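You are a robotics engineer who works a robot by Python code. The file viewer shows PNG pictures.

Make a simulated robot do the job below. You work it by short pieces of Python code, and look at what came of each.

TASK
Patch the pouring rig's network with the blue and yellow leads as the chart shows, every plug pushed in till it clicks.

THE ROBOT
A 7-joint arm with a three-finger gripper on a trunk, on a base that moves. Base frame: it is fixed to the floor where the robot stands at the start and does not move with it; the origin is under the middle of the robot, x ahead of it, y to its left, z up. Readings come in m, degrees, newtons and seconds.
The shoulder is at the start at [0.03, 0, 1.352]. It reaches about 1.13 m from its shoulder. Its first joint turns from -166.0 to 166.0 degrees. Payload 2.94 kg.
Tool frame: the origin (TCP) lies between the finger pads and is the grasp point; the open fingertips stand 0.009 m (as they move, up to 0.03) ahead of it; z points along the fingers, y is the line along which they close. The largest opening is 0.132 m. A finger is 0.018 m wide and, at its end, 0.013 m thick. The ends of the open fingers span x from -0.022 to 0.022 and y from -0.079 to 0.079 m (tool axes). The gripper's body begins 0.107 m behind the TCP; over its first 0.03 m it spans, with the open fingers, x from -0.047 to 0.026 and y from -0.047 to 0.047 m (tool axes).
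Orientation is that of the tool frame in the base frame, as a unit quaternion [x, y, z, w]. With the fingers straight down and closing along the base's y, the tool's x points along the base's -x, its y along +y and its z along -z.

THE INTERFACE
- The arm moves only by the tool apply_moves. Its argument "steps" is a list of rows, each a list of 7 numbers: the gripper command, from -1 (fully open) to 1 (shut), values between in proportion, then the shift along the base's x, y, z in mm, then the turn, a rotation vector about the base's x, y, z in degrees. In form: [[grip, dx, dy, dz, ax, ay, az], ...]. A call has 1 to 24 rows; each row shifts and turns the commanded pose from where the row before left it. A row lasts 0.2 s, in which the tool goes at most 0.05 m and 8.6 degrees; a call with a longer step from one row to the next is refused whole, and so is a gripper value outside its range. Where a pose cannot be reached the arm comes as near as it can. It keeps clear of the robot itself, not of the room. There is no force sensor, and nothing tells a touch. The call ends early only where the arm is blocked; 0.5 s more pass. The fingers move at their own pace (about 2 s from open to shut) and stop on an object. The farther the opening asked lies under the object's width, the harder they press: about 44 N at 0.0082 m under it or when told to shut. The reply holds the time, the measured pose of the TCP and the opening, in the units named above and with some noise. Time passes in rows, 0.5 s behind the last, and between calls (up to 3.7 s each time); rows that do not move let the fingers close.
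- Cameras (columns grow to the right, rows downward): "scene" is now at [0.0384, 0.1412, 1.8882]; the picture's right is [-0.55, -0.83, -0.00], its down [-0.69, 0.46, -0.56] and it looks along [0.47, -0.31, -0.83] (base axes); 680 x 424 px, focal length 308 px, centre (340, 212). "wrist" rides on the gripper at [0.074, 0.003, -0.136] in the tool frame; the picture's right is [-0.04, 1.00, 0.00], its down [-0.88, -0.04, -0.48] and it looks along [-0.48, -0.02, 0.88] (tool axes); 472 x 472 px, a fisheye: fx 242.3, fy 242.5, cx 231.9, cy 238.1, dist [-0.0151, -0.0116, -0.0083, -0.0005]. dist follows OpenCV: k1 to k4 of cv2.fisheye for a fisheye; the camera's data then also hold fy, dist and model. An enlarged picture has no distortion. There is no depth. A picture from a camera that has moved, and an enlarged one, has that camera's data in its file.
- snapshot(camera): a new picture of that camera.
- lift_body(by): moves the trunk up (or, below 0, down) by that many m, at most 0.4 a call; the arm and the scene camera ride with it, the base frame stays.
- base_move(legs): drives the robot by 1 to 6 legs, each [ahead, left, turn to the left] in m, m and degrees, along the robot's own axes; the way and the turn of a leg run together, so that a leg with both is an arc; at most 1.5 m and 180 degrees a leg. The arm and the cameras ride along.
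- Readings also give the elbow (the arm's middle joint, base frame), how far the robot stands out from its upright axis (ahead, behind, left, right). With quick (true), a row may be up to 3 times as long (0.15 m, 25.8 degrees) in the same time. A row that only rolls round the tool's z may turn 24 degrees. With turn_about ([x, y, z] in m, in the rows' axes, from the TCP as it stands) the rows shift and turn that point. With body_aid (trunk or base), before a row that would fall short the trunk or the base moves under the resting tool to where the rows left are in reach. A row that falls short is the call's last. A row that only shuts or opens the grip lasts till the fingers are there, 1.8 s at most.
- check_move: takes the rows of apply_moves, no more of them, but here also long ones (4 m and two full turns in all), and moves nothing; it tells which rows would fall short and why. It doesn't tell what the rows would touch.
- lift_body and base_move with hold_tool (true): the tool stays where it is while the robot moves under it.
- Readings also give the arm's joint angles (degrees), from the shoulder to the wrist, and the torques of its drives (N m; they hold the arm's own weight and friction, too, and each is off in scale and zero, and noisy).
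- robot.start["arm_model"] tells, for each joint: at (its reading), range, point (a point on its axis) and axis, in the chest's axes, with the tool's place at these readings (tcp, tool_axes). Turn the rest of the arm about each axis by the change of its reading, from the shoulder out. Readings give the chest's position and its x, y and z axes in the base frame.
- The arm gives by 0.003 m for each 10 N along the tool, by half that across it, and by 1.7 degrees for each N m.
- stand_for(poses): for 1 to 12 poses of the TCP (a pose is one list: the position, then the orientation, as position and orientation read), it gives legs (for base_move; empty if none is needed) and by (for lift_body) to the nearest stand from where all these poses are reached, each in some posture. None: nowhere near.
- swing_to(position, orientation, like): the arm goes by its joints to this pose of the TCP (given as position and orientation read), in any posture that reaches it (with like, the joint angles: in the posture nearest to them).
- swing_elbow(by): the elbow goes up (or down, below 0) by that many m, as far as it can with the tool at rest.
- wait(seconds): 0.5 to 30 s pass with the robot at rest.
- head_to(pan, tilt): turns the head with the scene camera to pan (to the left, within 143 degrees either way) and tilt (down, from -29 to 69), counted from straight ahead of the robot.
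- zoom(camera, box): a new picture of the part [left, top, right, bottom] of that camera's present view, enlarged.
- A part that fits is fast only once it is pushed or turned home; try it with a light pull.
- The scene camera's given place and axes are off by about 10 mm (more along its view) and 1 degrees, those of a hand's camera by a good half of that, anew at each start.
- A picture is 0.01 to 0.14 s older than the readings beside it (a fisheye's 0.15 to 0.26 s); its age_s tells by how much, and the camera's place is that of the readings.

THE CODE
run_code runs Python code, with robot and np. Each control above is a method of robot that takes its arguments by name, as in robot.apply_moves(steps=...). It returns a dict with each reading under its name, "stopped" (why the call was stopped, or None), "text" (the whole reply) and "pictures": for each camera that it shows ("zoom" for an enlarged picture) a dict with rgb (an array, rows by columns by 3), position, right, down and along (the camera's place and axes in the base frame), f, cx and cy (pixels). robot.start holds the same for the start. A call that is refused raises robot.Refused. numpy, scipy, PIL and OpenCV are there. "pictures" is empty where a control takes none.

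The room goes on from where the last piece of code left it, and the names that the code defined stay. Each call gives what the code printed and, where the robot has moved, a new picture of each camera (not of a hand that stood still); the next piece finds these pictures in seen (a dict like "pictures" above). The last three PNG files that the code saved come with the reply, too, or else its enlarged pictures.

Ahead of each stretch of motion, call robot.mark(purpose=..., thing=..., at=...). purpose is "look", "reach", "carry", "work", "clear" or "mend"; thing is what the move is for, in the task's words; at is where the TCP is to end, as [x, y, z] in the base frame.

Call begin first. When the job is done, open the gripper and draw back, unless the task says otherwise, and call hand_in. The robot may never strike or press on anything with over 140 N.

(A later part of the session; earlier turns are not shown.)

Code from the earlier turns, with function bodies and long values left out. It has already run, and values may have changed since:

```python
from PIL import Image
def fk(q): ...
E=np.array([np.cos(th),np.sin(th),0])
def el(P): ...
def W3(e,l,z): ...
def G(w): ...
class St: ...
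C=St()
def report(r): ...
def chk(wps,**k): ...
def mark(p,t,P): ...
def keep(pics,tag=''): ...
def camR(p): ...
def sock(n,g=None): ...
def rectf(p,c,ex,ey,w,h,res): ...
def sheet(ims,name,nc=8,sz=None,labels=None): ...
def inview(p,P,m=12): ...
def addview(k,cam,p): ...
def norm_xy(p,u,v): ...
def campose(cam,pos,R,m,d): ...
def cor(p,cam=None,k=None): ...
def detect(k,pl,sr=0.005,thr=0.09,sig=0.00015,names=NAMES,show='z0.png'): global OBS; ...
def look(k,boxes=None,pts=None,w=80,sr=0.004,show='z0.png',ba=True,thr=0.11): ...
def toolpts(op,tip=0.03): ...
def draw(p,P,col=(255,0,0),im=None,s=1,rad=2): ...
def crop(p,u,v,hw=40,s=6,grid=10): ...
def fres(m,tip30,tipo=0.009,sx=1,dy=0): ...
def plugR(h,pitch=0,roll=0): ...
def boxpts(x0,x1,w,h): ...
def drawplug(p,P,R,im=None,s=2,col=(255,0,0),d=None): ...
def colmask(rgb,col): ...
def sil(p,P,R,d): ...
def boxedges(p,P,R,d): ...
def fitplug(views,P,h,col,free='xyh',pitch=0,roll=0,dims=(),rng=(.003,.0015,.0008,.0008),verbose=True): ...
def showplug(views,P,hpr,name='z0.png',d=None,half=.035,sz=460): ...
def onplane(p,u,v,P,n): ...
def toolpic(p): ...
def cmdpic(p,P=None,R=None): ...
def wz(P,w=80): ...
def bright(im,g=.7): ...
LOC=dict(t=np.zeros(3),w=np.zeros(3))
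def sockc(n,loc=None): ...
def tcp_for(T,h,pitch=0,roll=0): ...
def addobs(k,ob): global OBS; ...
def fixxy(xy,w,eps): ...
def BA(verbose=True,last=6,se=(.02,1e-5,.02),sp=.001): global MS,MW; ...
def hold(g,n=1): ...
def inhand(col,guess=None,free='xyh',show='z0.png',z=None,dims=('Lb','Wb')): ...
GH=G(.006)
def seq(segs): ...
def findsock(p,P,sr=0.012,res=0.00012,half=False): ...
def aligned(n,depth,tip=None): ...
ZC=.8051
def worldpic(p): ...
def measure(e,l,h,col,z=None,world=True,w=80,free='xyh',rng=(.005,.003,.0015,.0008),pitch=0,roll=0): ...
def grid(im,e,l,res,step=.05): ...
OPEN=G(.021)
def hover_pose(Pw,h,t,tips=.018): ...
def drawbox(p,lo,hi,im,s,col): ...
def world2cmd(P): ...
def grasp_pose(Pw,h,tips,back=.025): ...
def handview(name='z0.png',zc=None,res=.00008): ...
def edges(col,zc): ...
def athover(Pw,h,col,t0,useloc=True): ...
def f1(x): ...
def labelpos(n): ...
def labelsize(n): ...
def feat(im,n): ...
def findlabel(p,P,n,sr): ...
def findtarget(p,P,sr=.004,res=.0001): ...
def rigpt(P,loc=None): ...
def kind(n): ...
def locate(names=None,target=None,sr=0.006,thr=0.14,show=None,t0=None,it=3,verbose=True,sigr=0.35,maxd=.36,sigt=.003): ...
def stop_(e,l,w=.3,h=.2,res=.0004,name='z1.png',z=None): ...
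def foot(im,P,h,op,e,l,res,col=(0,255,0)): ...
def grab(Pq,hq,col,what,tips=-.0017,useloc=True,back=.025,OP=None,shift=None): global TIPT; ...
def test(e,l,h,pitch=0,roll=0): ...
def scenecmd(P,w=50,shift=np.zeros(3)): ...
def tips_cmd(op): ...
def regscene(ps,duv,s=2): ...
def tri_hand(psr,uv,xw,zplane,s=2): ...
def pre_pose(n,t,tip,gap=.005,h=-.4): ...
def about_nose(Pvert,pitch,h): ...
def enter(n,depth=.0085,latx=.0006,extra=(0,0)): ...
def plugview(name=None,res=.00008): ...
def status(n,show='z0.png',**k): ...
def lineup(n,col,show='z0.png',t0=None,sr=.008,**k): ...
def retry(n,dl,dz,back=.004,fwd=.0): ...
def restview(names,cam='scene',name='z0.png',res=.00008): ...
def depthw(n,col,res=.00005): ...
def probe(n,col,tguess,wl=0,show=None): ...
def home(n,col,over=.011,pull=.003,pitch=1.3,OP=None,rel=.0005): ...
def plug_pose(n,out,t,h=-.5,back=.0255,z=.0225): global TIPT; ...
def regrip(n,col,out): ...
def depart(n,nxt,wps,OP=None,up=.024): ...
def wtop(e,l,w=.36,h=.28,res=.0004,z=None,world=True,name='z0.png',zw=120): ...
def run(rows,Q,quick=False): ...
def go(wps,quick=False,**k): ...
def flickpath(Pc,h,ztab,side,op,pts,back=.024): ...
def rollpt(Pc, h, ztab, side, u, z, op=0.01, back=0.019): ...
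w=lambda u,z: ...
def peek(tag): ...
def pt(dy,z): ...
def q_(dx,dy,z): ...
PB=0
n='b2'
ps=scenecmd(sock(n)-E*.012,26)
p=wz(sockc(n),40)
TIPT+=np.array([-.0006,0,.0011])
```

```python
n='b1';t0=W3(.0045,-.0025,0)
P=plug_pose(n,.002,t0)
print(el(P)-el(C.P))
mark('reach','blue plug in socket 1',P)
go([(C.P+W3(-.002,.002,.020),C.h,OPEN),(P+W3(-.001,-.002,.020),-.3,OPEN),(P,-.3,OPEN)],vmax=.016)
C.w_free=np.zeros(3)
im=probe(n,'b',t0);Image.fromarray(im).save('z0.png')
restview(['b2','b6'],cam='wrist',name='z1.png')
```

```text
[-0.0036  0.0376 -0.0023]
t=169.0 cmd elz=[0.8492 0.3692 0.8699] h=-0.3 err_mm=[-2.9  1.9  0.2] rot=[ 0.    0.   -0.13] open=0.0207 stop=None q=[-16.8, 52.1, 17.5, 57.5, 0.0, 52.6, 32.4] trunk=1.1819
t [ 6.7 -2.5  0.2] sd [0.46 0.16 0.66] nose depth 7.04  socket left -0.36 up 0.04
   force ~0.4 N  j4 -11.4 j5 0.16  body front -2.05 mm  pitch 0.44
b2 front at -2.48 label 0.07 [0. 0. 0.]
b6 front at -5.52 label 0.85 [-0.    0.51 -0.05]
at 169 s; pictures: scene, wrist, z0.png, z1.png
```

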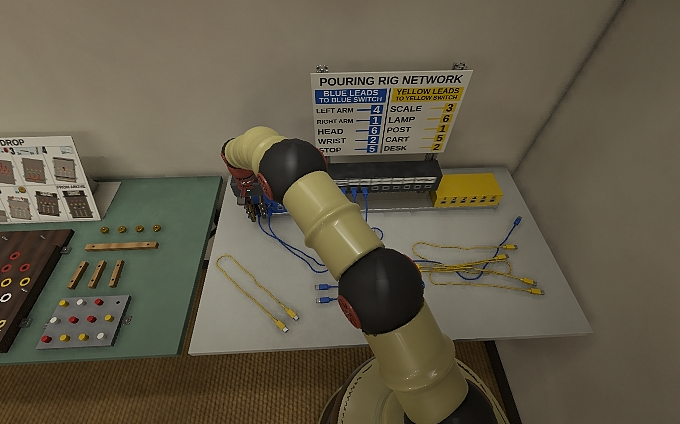

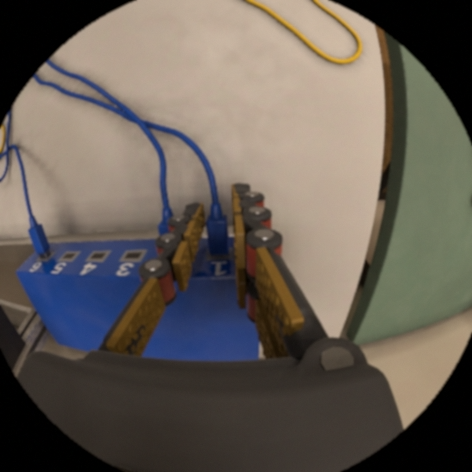

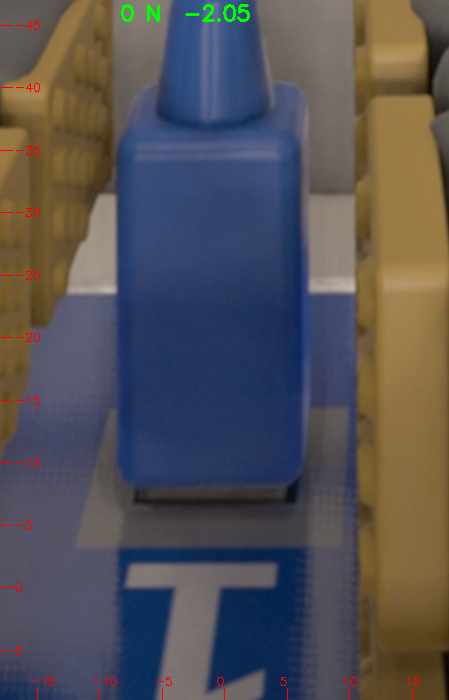

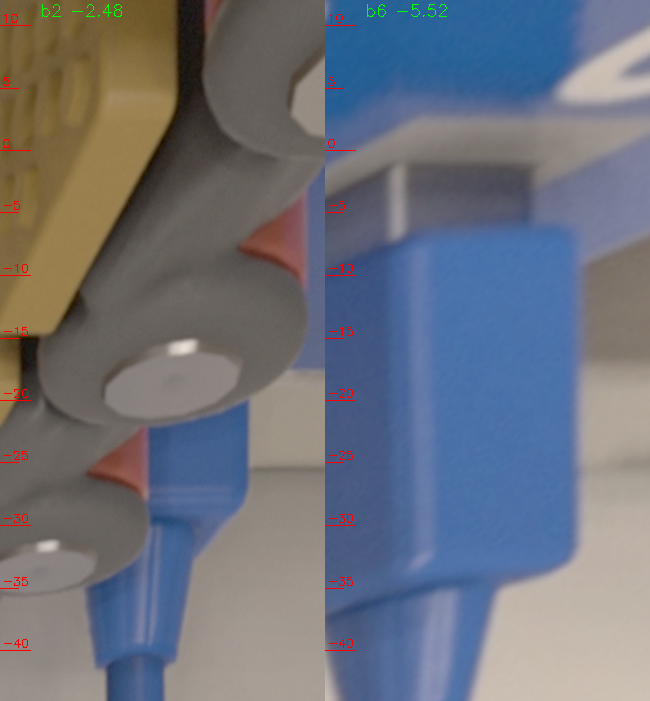

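```python
regrip(n,'b',.0019)
ok=home(n,'b',over=.013,pull=.002,rel=.0015)
```

```text
t=169.9 cmd elz=[0.8492 0.3692 0.8699] h=-0.3 err_mm=[-2.   1.  -0.2] rot=[-0.11 -0.01 -0.24] open=0.0146 stop=None q=[-16.8, 52.1, 17.4, 57.5, 0.0, 52.7, 32.4] trunk=1.1818
t=171.1 cmd elz=[0.8636 0.3692 0.8693] h=-0.3 err_mm=[-15.4   2.3  -0.9] rot=[-0.55  2.04  0.21] open=0.0154 stop=None q=[-16.4, 54.6, 16.2, 54.9, 0.2, 55.0, 31.4] trunk=1.1827
t [20.  -3.1 -0.6] sd [0.76 0.41 1.04] nose depth 10.27  socket left -0.87 up -0.73
   force ~27.2 N  j4 -23.7 j5 -3.51  body front -0.37 mm  pitch 0.31
t=171.8 cmd elz=[0.8491 0.3692 0.8699] h=-0.3 err_mm=[-1.   2.  -1.9] rot=[0.24 0.84 0.21] open=0.0154 stop=None q=[-16.5, 53.1, 17.0, 56.5, 0.6, 53.7, 31.4] trunk=1.182
t [ 4.9 -2.9  0.4] sd [0.73 0.38 1.04] nose depth 10.69  socket left -0.88 up 0.34
   force ~4.8 N  j4 -14.0 j5 -0.61  body front -0.43 mm  pitch -0.03
t=172.7 cmd elz=[0.8526 0.3692 0.8699] h=-0.3 err_mm=[-1.4  1.1  0.3] rot=[-0.01  0.11 -0.13] open=0.0208 stop=None q=[-16.6, 52.9, 17.0, 56.5, 0.2, 53.5, 32.1] trunk=1.1826
t [ 4.4 -3.  -2.2] sd [0.44 0.17 0.67] nose depth 14.79  socket left -0.86 up -2.27
   force ~0.2 N  j4 -11.7 j5 -0.01  body front -0.12 mm  pitch 0.19
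at 173 s; pictures: scene, wrist, z0.png
```

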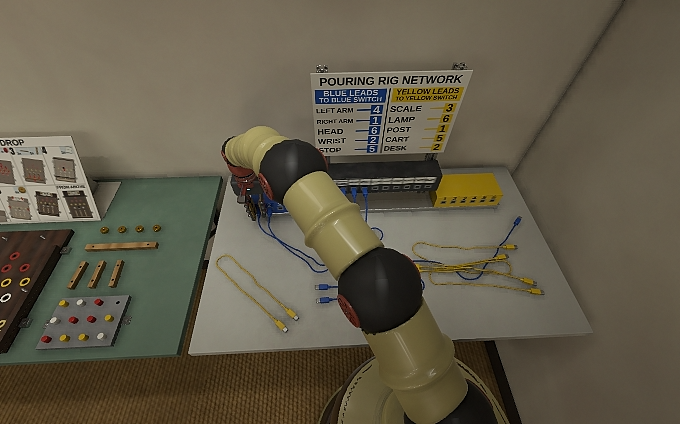

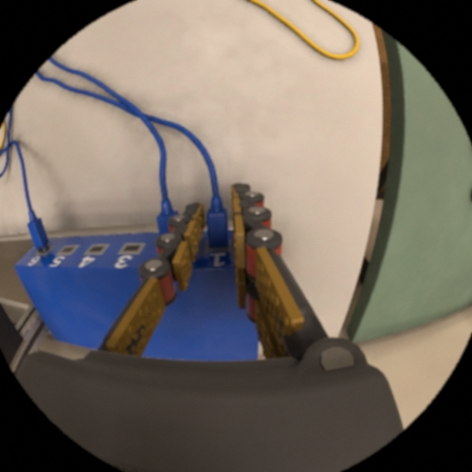

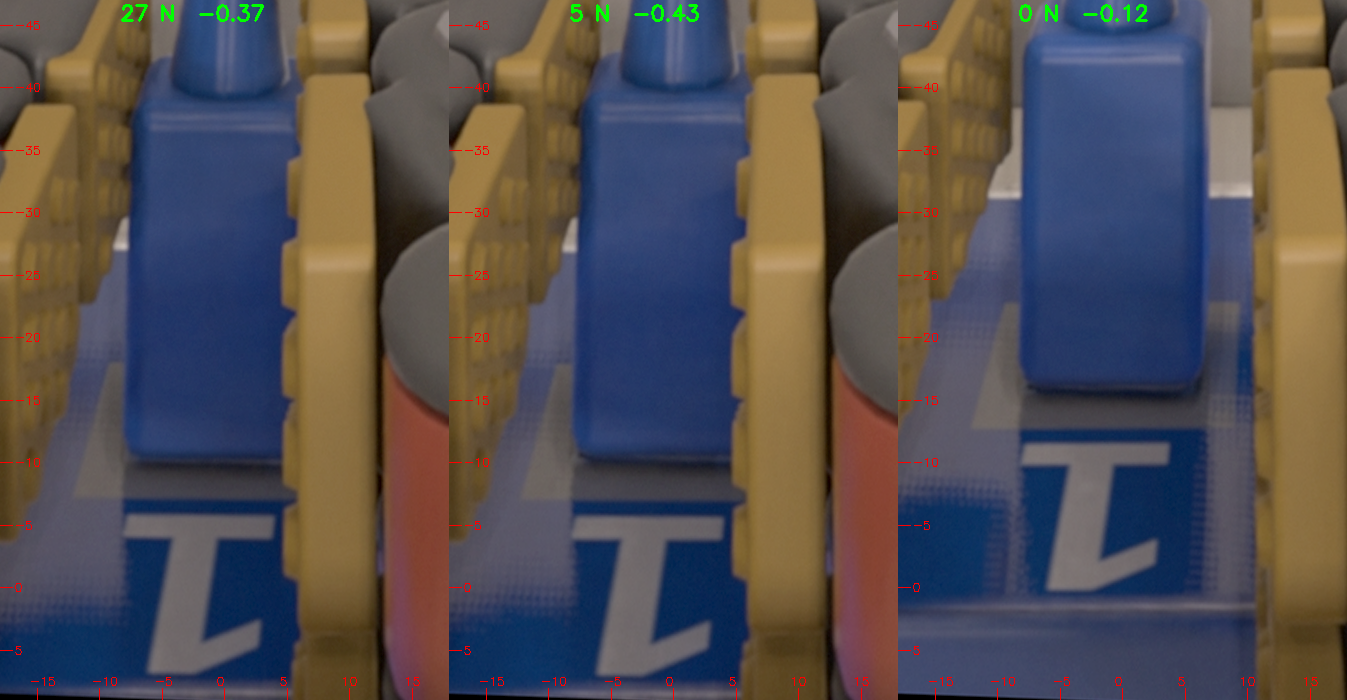

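```python
n='b6';t0=W3(.003,-.003,0)
P=plug_pose(n,.0056,t0)
mark('reach','blue plug in socket 6',P)
go([(C.P+W3(-.003,-.002,.022),C.h,OPEN),((C.P+P)/2+W3(-.004,0,.032),-.4,OPEN),(P+W3(-.001,.003,.021),-.4,OPEN),(P,-.4,OPEN)],vmax=.03)
C.w_free=np.zeros(3)
im=probe(n,'b',t0);Image.fromarray(im).save('z0.png')
restview(['b1','b2'],cam='scene',name='z1.png')
```

```text
t=174.9 cmd elz=[0.8441 0.1887 0.8699] h=-0.4 err_mm=[-1.3  1.8 -0.1] rot=[-0.03  0.23 -0.03] open=0.0208 stop=None q=[-3.9, 39.3, 24.9, 72.5, 0.2, 43.1, 19.4] trunk=1.1827
t [ 2.8 -2.3 -2.4] sd [0.14 0.12 0.14] nose depth 5.57  socket left 0.27 up -2.26
   force ~0.2 N  j4 -10.2 j5 -0.04  body front -7.27 mm  pitch -0.33
b1 front at -0.80 label 0.96 [-0.   -0.12  0.27]
b2 front at -0.72 label 0.97 [ 0.   -0.23  0.39]
at 175 s; pictures: scene, wrist, z0.png, z1.png
```

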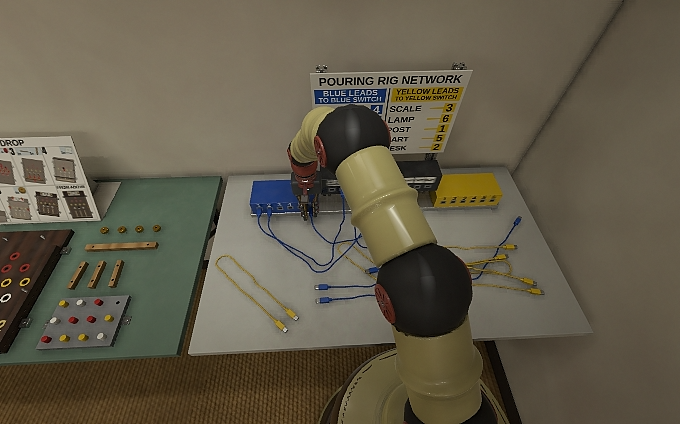

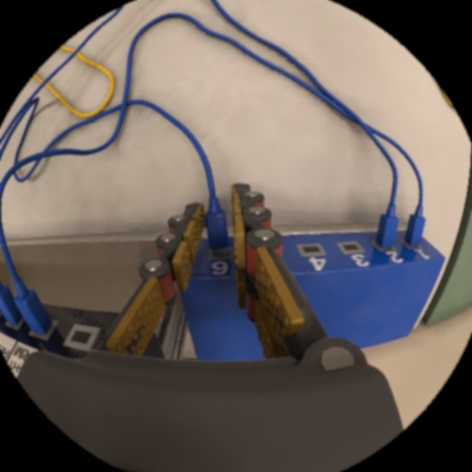

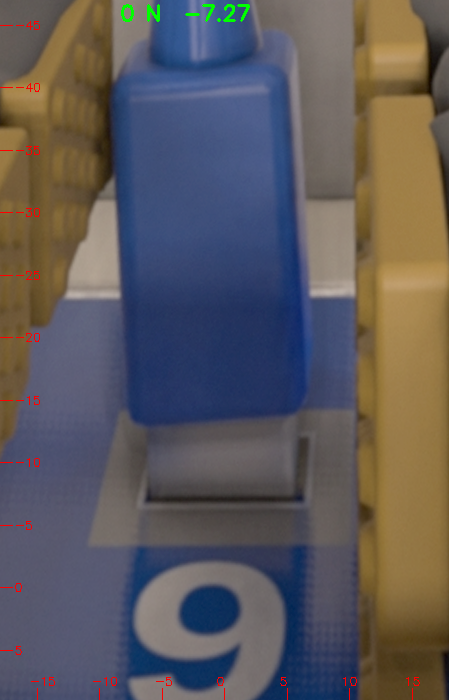

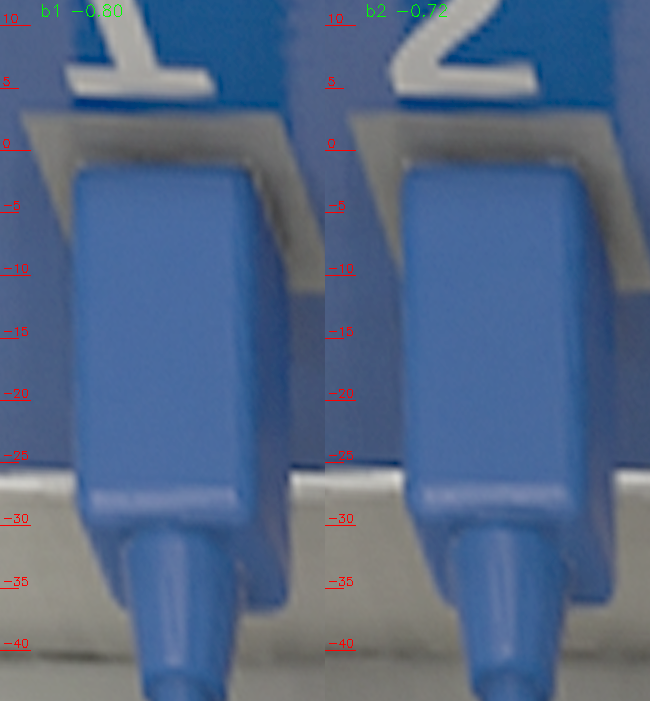

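```python
regrip(n,'b',.0068)
print(TIPT)
ok=home(n,'b',over=.012,pull=.003,rel=.0005)
```

```text
t=176.2 cmd elz=[0.8441 0.1887 0.8699] h=-0.4 err_mm=[-2.6  1.3  0.9] rot=[-0.16  0.33  0.09] open=0.0146 stop=None q=[-3.9, 39.3, 24.9, 72.5, 0.2, 43.2, 19.3] trunk=1.1828
[-0.0358 -0.0004  0.0248]
t=177.4 cmd elz=[0.8623 0.1887 0.8693] h=-0.4 err_mm=[-13.    1.6  -0.3] rot=[-0.68  0.4  -0.15] open=0.0146 stop=None q=[-3.9, 40.8, 24.5, 70.9, -1.1, 43.2, 20.5] trunk=1.1827
t [14.6 -2.7  0.1] sd [0.15 0.13 0.11] nose depth 11.23  socket left 0.31 up 2.20
   force ~19.6 N  j4 -21.4 j5 -1.08  body front -0.43 mm  pitch 0.74
t=178.3 cmd elz=[0.8479 0.1887 0.8699] h=-0.4 err_mm=[ 1.3  1.7 -0.6] rot=[-0.37 -0.74 -0.14] open=0.0146 stop=None q=[-4.1, 39.6, 24.9, 72.0, -0.8, 42.6, 20.3] trunk=1.1822
t [-0.1 -2.7  0.4] sd [0.17 0.2  0.15] nose depth 11.44  socket left 0.25 up 2.31
   force ~-2.3 N  j4 -9.3 j5 -0.23  body front -0.61 mm  pitch 0.88
t=179.2 cmd elz=[0.8514 0.1887 0.8699] h=-0.4 err_mm=[-2.9  2.6 -0.1] rot=[-0.28 -0.5  -0.27] open=0.0206 stop=None q=[-4.0, 39.9, 24.7, 71.7, -0.6, 43.0, 20.2] trunk=1.1823
t [ 4.1 -2.8 -0.3] sd [0.15 0.14 0.13] nose depth 10.56  socket left 0.07 up 1.83
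   force ~1.6 N  j4 -11.7 j5 -0.09  body front -0.31 mm  pitch 0.38
at 179 s; pictures: scene, wrist, z0.png
```

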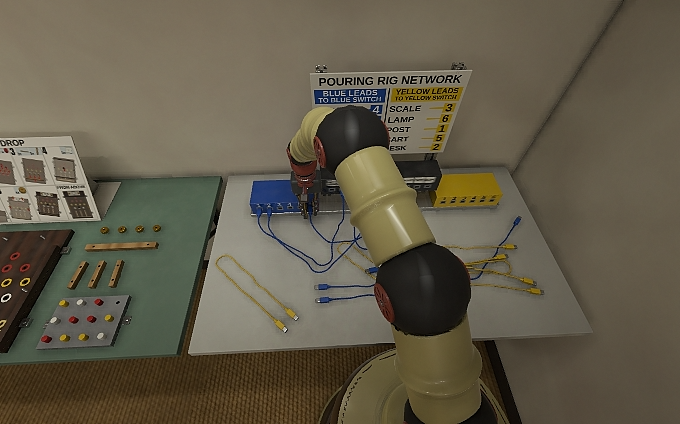

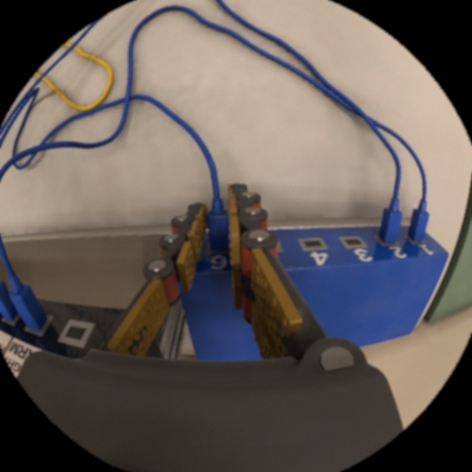

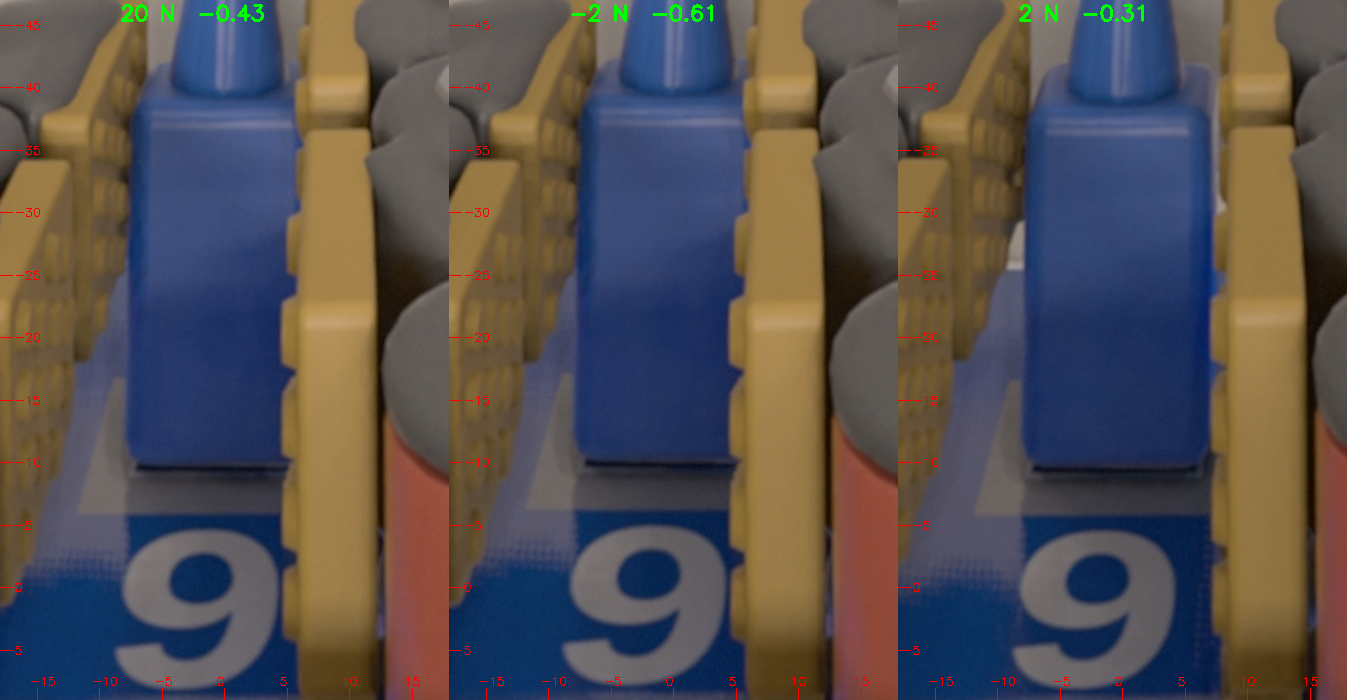

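```python
import time
s=robot.snapshot(camera='wrist');print({k:v for k,v in s['pictures']['wrist'].items() if k not in('rgb',)}, s['text'])
time.sleep(1)
im=probe(n,'b',LOC['t'].copy());Image.fromarray(im).save('z0.png')
restview(['b1','b2','b6'],cam='scene',name='z1.png')
```

```text
{'position': array([ 0.7976, -0.0141,  1.0065]), 'right': array([ 0.3155,  0.9489, -0.0059]), 'down': array([ 0.8319, -0.2735,  0.483 ]), 'along': array([ 0.4566, -0.1573, -0.8757]), 'f': 242.3, 'cx': 231.9, 'cy': 238.1, 'fy': 242.5, 'dist': array([-0.0151, -0.0116, -0.0083, -0.0005]), 'model': 'fisheye', 'age_s': 0.228} taken
t [ 4.1 -2.8 -0.3] sd [0.15 0.14 0.13] nose depth 10.55  socket left 0.07 up 1.84
   force ~1.6 N  j4 -11.7 j5 -0.09  body front -0.31 mm  pitch 0.39
b1 front at -0.64 label 0.96 [-0.   -0.28  0.42]
b2 front at -0.64 label 0.96 [ 0.   -0.23  0.44]
b6 front at -1.20 label 0.87 [-0.   -0.11  0.38]
at 179 s; pictures: z0.png, z1.png
```

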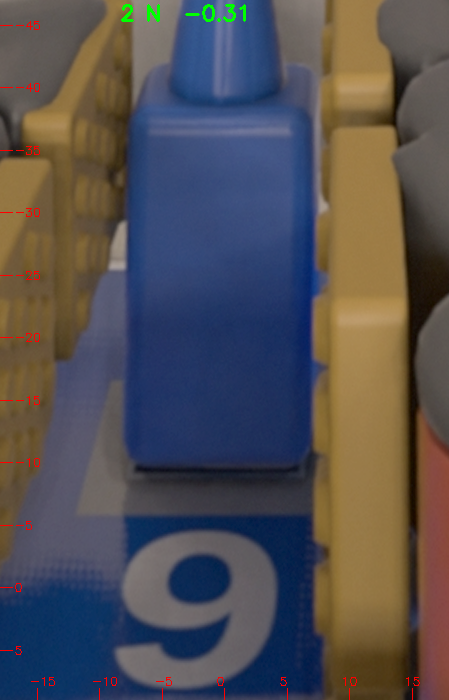

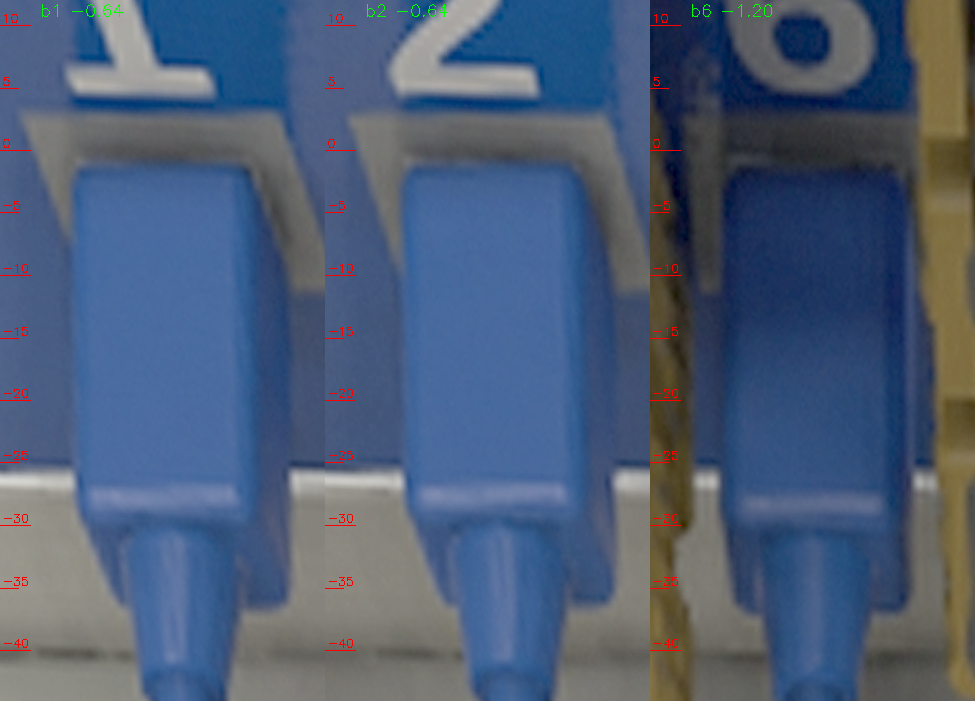

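```python
def gos(wps,**k):
    """go, and let the arm settle for one row so the hand camera's picture is a still one"""
    return seq([('go',wps,k),('rest',1)])
P=C.P-E*.0048
mark('reach','blue plug in socket 6',P)
r=seq([('go',[(P,C.h,OPEN)]),('rest',1),('grip',GH),('rest',1)])
ob=locate(sr=.008,t0=W3(.002,-.0028,0))
s_=C.R.T@(sockc(n)-C.P);TIPT=np.array([s_[0]-.0111+.0007,-.0004,s_[2]]);print(TIPT)
edges('b',TIPT[2])
C.t_free=LOC['t'].copy();C.w_free=LOC['w'].copy();C.seat=C.P+E*.0012
def home(n,col,over=.012,pull=.003,pitch=1.3,OP=None,rel=.0005):
    h=C.h
    mark('work',f'push plug home in {n}',C.seat)
    r=go([(about_nose(C.seat+E*over,pitch,h),h,GH,PB+pitch,0)],vmax=.006)
    i1=probe(n,col,C.t_free+E*(over-.001),-1.1)
    f=-(r['joint torques'][5]-.1)/.29
    if f<15:
        print('only %.0f N: not pulled yet'%f);Image.fromarray(i1).save('z0.png');return False
    mark('work',f'light pull on plug in {n}',C.seat)
    r=go([(C.seat-E*pull,h,GH,PB,0)],vmax=.008)
    i2=probe(n,col,C.t_free-E*(pull+.0005),.2)
    mark('clear',f'plug in {n}',C.seat)
    r=seq([('go',[(C.seat+E*rel,h,GH,PB,0)]),('grip',OP or OPEN),('rest',1)])
    i3=probe(n,col,C.t_free-E*.001,0)
    sheet([i1,i2,i3],'z0.png');return True
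if TIPT[0]<-.0372: ok=home(n,'b',over=.012,pull=.003,rel=.0005)
```

```text
t=181.1 cmd elz=[0.8466 0.1887 0.8699] h=-0.4 err_mm=[-1.3  1.5 -0.4] rot=[-0.01  0.11 -0.14] open=0.0152 stop=None q=[-3.9, 39.6, 24.9, 72.1, 0.1, 43.2, 19.4] trunk=1.1823
locate t [ 2.85 -2.84 -0.08] w [-0.23 -0.08 -0.42] sd [0.14 0.15 0.13] l:b1=0.05 l:b2=0.10 m:b3=0.09 l:b3=0.06 m:b4=0.05 l:b4=0.06 m:LEFT=0.02
[-0.0394 -0.0004  0.0226]
held: front x -28.57  side y -7.83 -7.62  nose end x -39.87 nose side y -7.70
t=182.1 cmd elz=[0.8593 0.1887 0.8692] h=-0.4 err_mm=[-13.3   2.2   0.4] rot=[-0.39  1.71  0.08] open=0.0148 stop=None q=[-3.8, 41.0, 24.3, 70.7, -0.1, 44.5, 19.3] trunk=1.1812
t [15.  -3.  -0.3] sd [0.15 0.14 0.11] nose depth 11.05  socket left -0.09 up -0.19
   force ~23.3 N  j4 -21.7 j5 -1.88  body front -0.07 mm  pitch 0.11
t=182.8 cmd elz=[0.8448 0.1887 0.8699] h=-0.4 err_mm=[ 1.2  2.1 -0.6] rot=[-0.4   0.41  0.09] open=0.0148 stop=None q=[-4.0, 39.9, 24.7, 71.8, -0.2, 43.8, 19.6] trunk=1.1829
t [ 0.1 -2.4  0.7] sd [0.14 0.15 0.14] nose depth 11.39  socket left 0.16 up 0.70
   force ~-0.7 N  j4 -10.1 j5 -0.30  body front 0.03 mm  pitch 0.16
t=183.9 cmd elz=[0.8483 0.1887 0.8699] h=-0.4 err_mm=[-1.8  2.5 -0.5] rot=[ 0.01 -0.11 -0.03] open=0.0208 stop=None q=[-3.9, 39.7, 24.9, 72.0, 0.0, 43.1, 19.4] trunk=1.1816
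t [ 3.3 -2.9  0.1] sd [0.14 0.12 0.13] nose depth 11.66  socket left -0.29 up 0.16
   force ~0.4 N  j4 -10.2 j5 0.06  body front -0.10 mm  pitch 0.05
at 184 s; pictures: scene, wrist, z0.png
```

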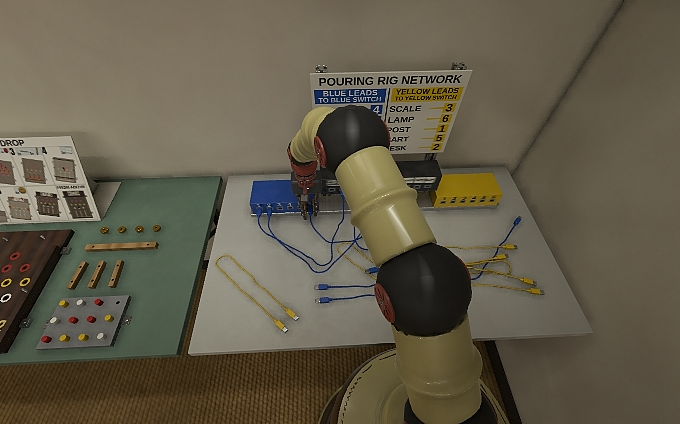

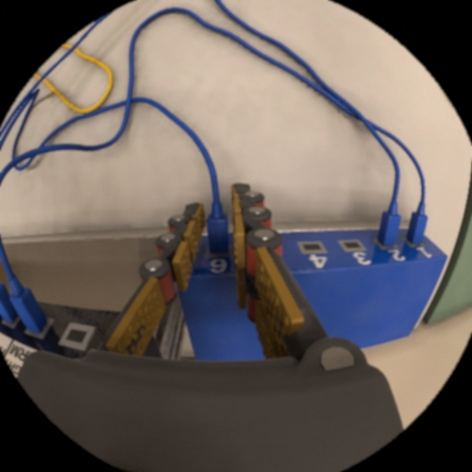

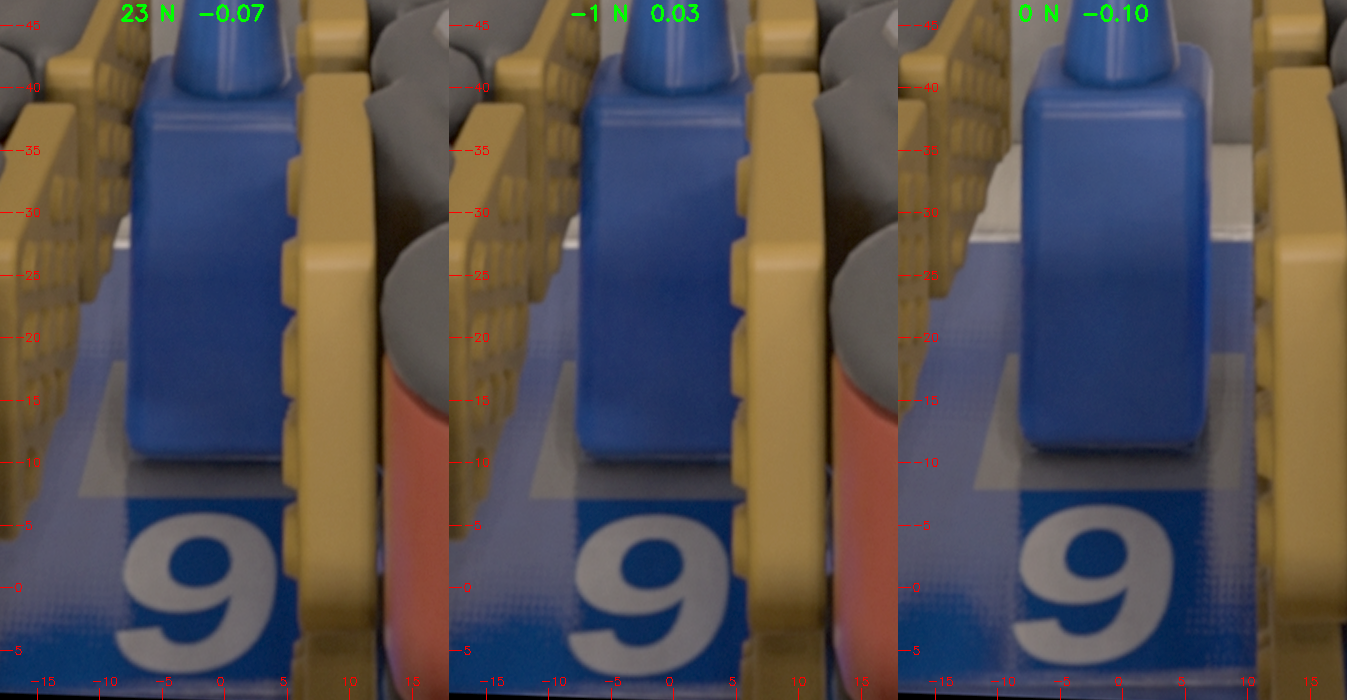

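```python
stop_(.66,-.36,w=.56,h=.48,res=.0005,name='z0.png');
stop_(.62,.15,w=.7,h=.44,res=.0007,name='z1.png');
restview(['b1','b2','b6'],cam='scene',name='z2.png')
```

```text
b1 front at -0.72 label 0.97 [-0.   -0.22  0.29]
b2 front at -0.72 label 0.97 [ 0.   -0.    0.07]
b6 front at -0.96 label 0.85 [0.   0.12 0.06]
at 184 s; pictures: z0.png, z1.png, z2.png
```

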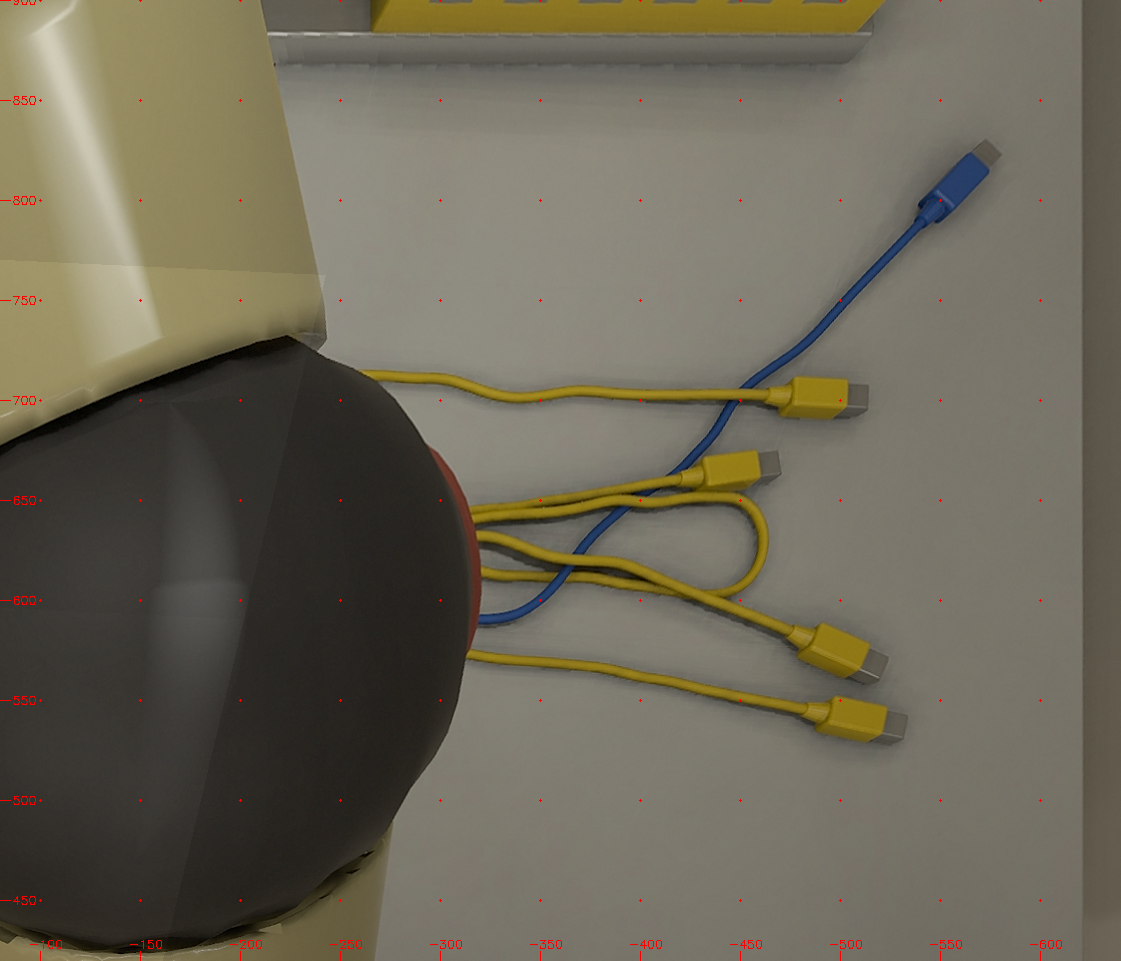

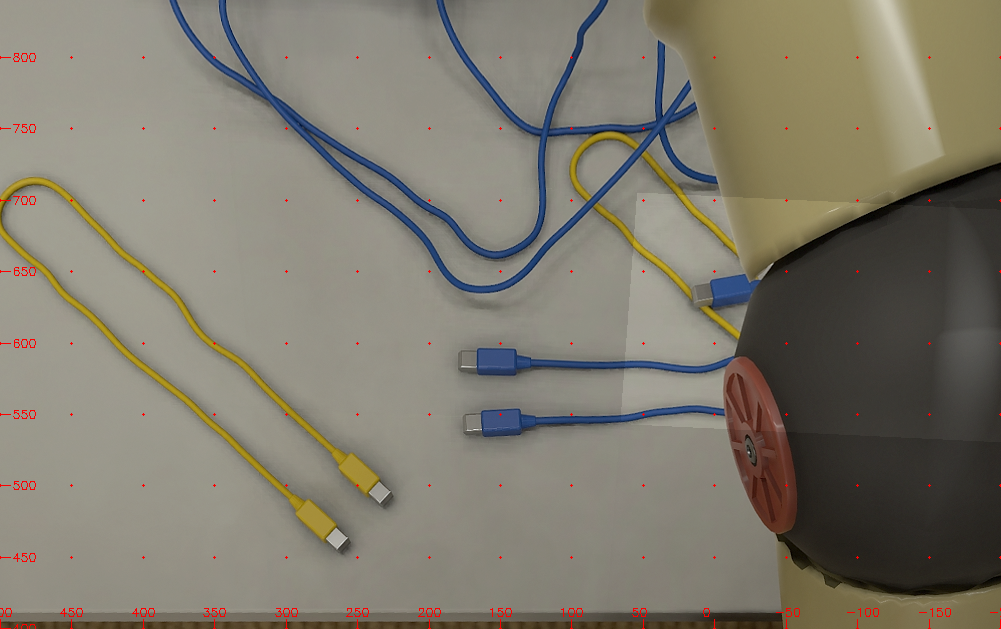

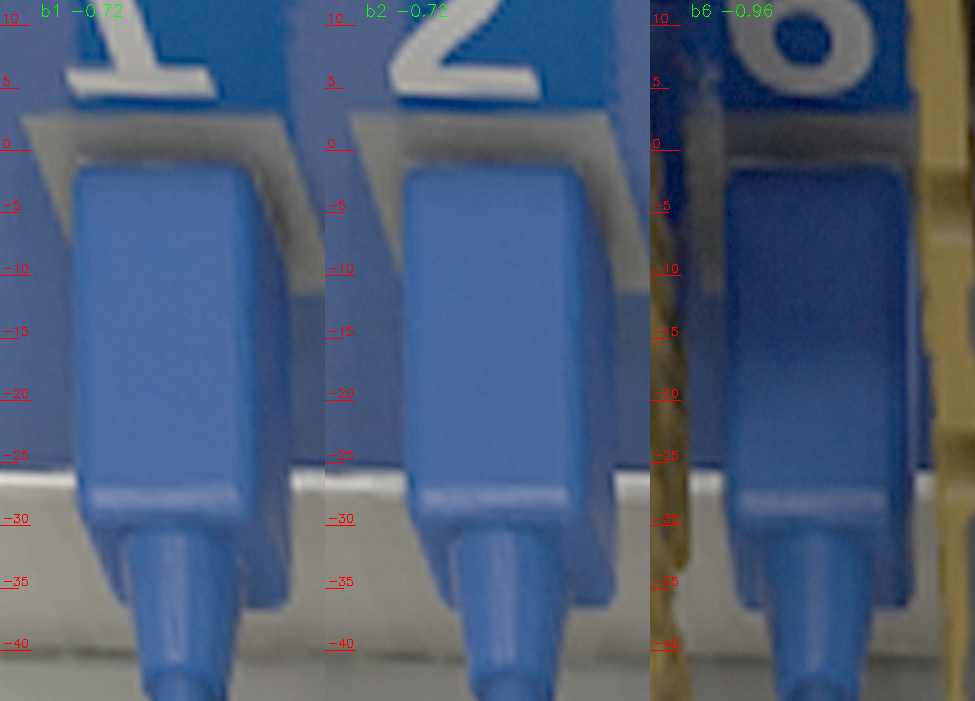

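```python
BACK=.0268
T=W3(.675,-.445,.875)
wps=[(W3(.77,.15,.925),-8,OPEN),(W3(.68,-.1,.93),-42,OPEN),(W3(.67,-.36,.91),-78,OPEN),(T,-87,OPEN)]
P1=C.P+W3(-.004,0,.024)
chk([(P1,C.h,OPEN)]+wps)
mark('reach','yellow plug',T)
gos([(P1,C.h,OPEN)]+wps)
LOC['t']=W3(0,-.001,0);LOC['w']=np.zeros(3)
ob=locate(sr=.008)
stop_(.66,-.12,w=.6,h=.48,res=.0005,name='z0.png');
wtop(.66,-.36,w=.5,h=.4,res=.0005,name='z1.png');
```

```text
20 rows: every row is in reach
t=189.1 cmd elz=[ 0.675 -0.445  0.875] h=-87.0 err_mm=[-1.4  1.8  0.1] rot=[ 0.    0.   -0.14] open=0.0208 stop=None q=[56.1, 31.5, 29.6, 80.4, 0.0, 38.2, 46.1] trunk=1.1829
locate t [-5.91 -0.65 -1.19] w [ 0.15  0.03 -0.08] sd [0.88 1.09 1.26] m:y5=0.05 m:y6=0.02 l:y6=0.05
at 189 s; pictures: scene, wrist, z0.png, z1.png
```

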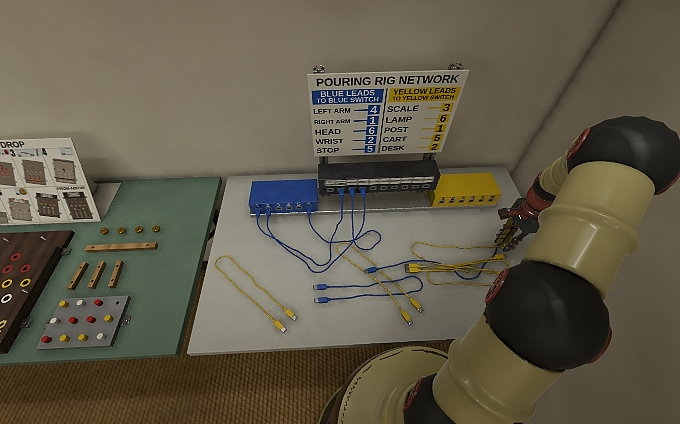

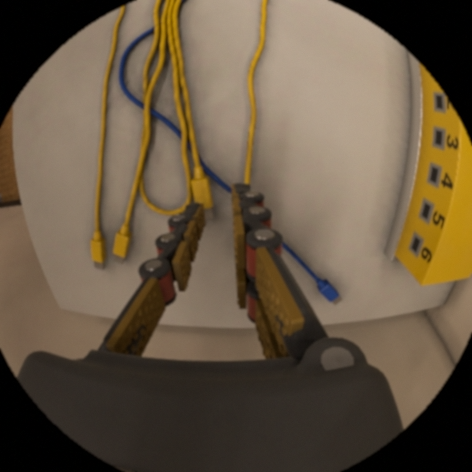

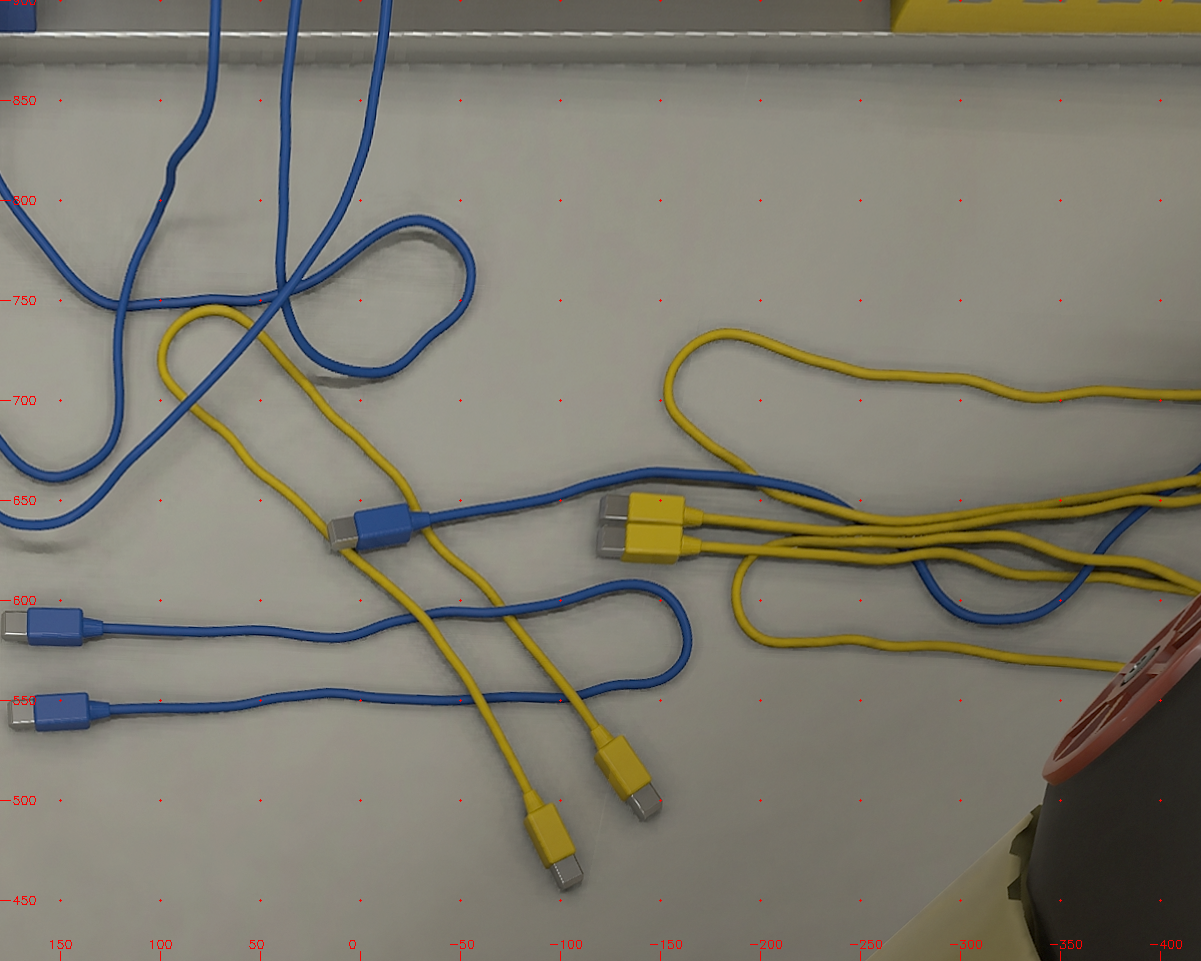

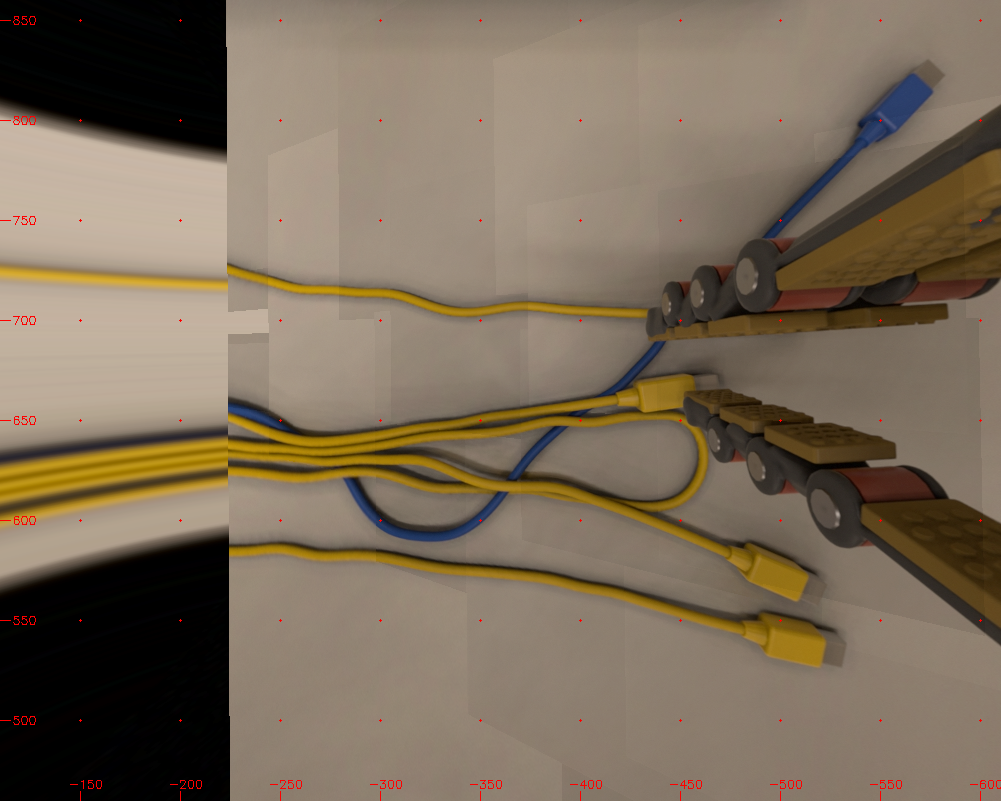

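```python
a=stop_(.635,-.22,w=.2,h=.09,res=.00016,name=None)
b=wtop(.63,-.35,w=.25,h=.11,res=.0002,name=None,zw=80)
Image.fromarray(a).save('z0.png');Image.fromarray(b).save('z1.png')
```

```text
at 189 s; pictures: z0.png, z1.png
```

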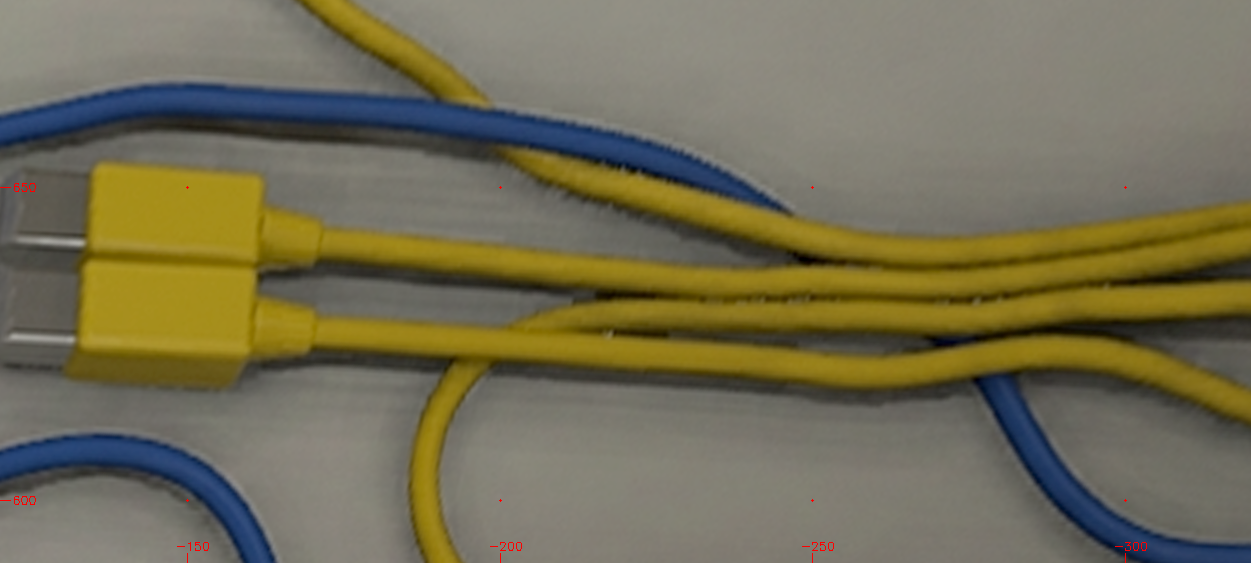

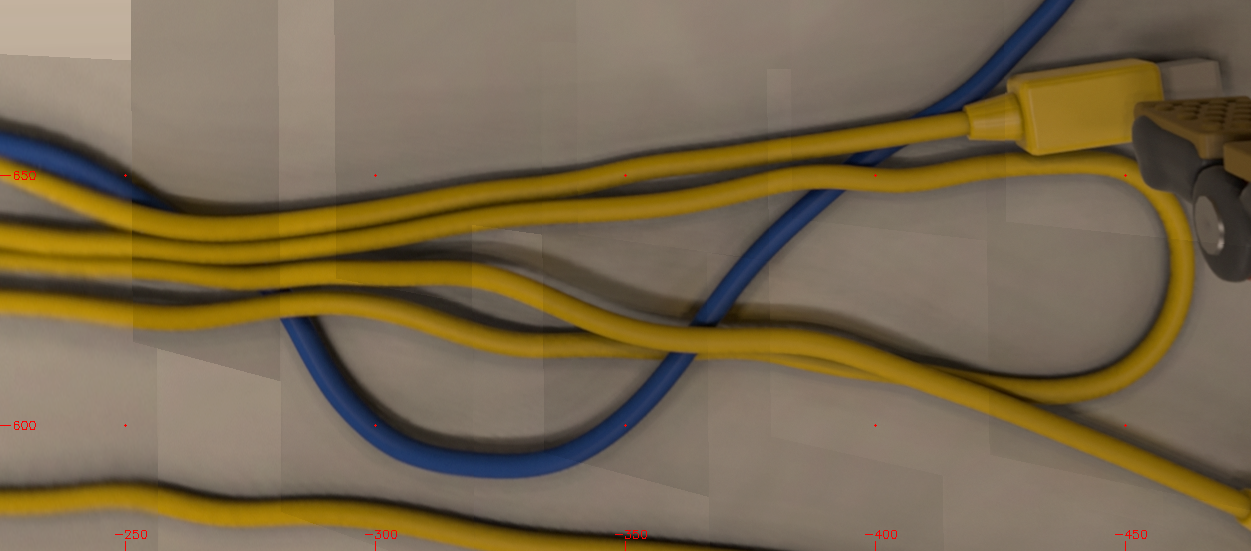

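```python
def athover(Pw,h,col,t0,useloc=True):
    LOC['t']=np.array(t0);LOC['w']=np.zeros(3)
    if useloc: ob=locate(sr=.008,it=3,show=None)
    Pq,hq,im=measure(*el(Pw)[:2],h,col,z=Pw[2])
    sheet([im,bright(wz(Pq+LOC['t']-plugR(h)[:,0]*.02,130)['rgb'])],'z0.png')
    print('plug in tool',np.round(C.R.T@(world2cmd(Pq)-C.P)*1000,1));return Pq,hq
Pw=W3(.702,-.503,ZC);h=-90;t0=W3(-.004,0,0)
Hp=hover_pose(Pw,h,t0)
mark('reach','yellow plug',Hp)
gos([(Hp+W3(-.006,.008,.008),-89.5,OPEN),(Hp,h,OPEN)],vmax=.02)
Pq,hq=athover(Pw,h,'y',t0)
```

```text
t=190.5 cmd elz=[ 0.698  -0.4762  0.8464] h=-90.0 err_mm=[-0.4  1.2 -0.2] rot=[-0.04  0.32  0.09] open=0.0208 stop=None q=[56.7, 39.0, 27.7, 73.2, -0.2, 40.1, 48.5] trunk=1.1829
locate t [-6.49 -2.93 -0.85] w [-0.    0.03 -0.09] sd [2.9  1.54 2.49] m:y6=0.01
plug elz [ 700.2 -499.3  805.1] h,p,r [-92.3   0.    0. ] {} n [103] inl 77
plug in tool [-26.1  -4.3  42.1]
at 191 s; pictures: scene, wrist, z0.png
```

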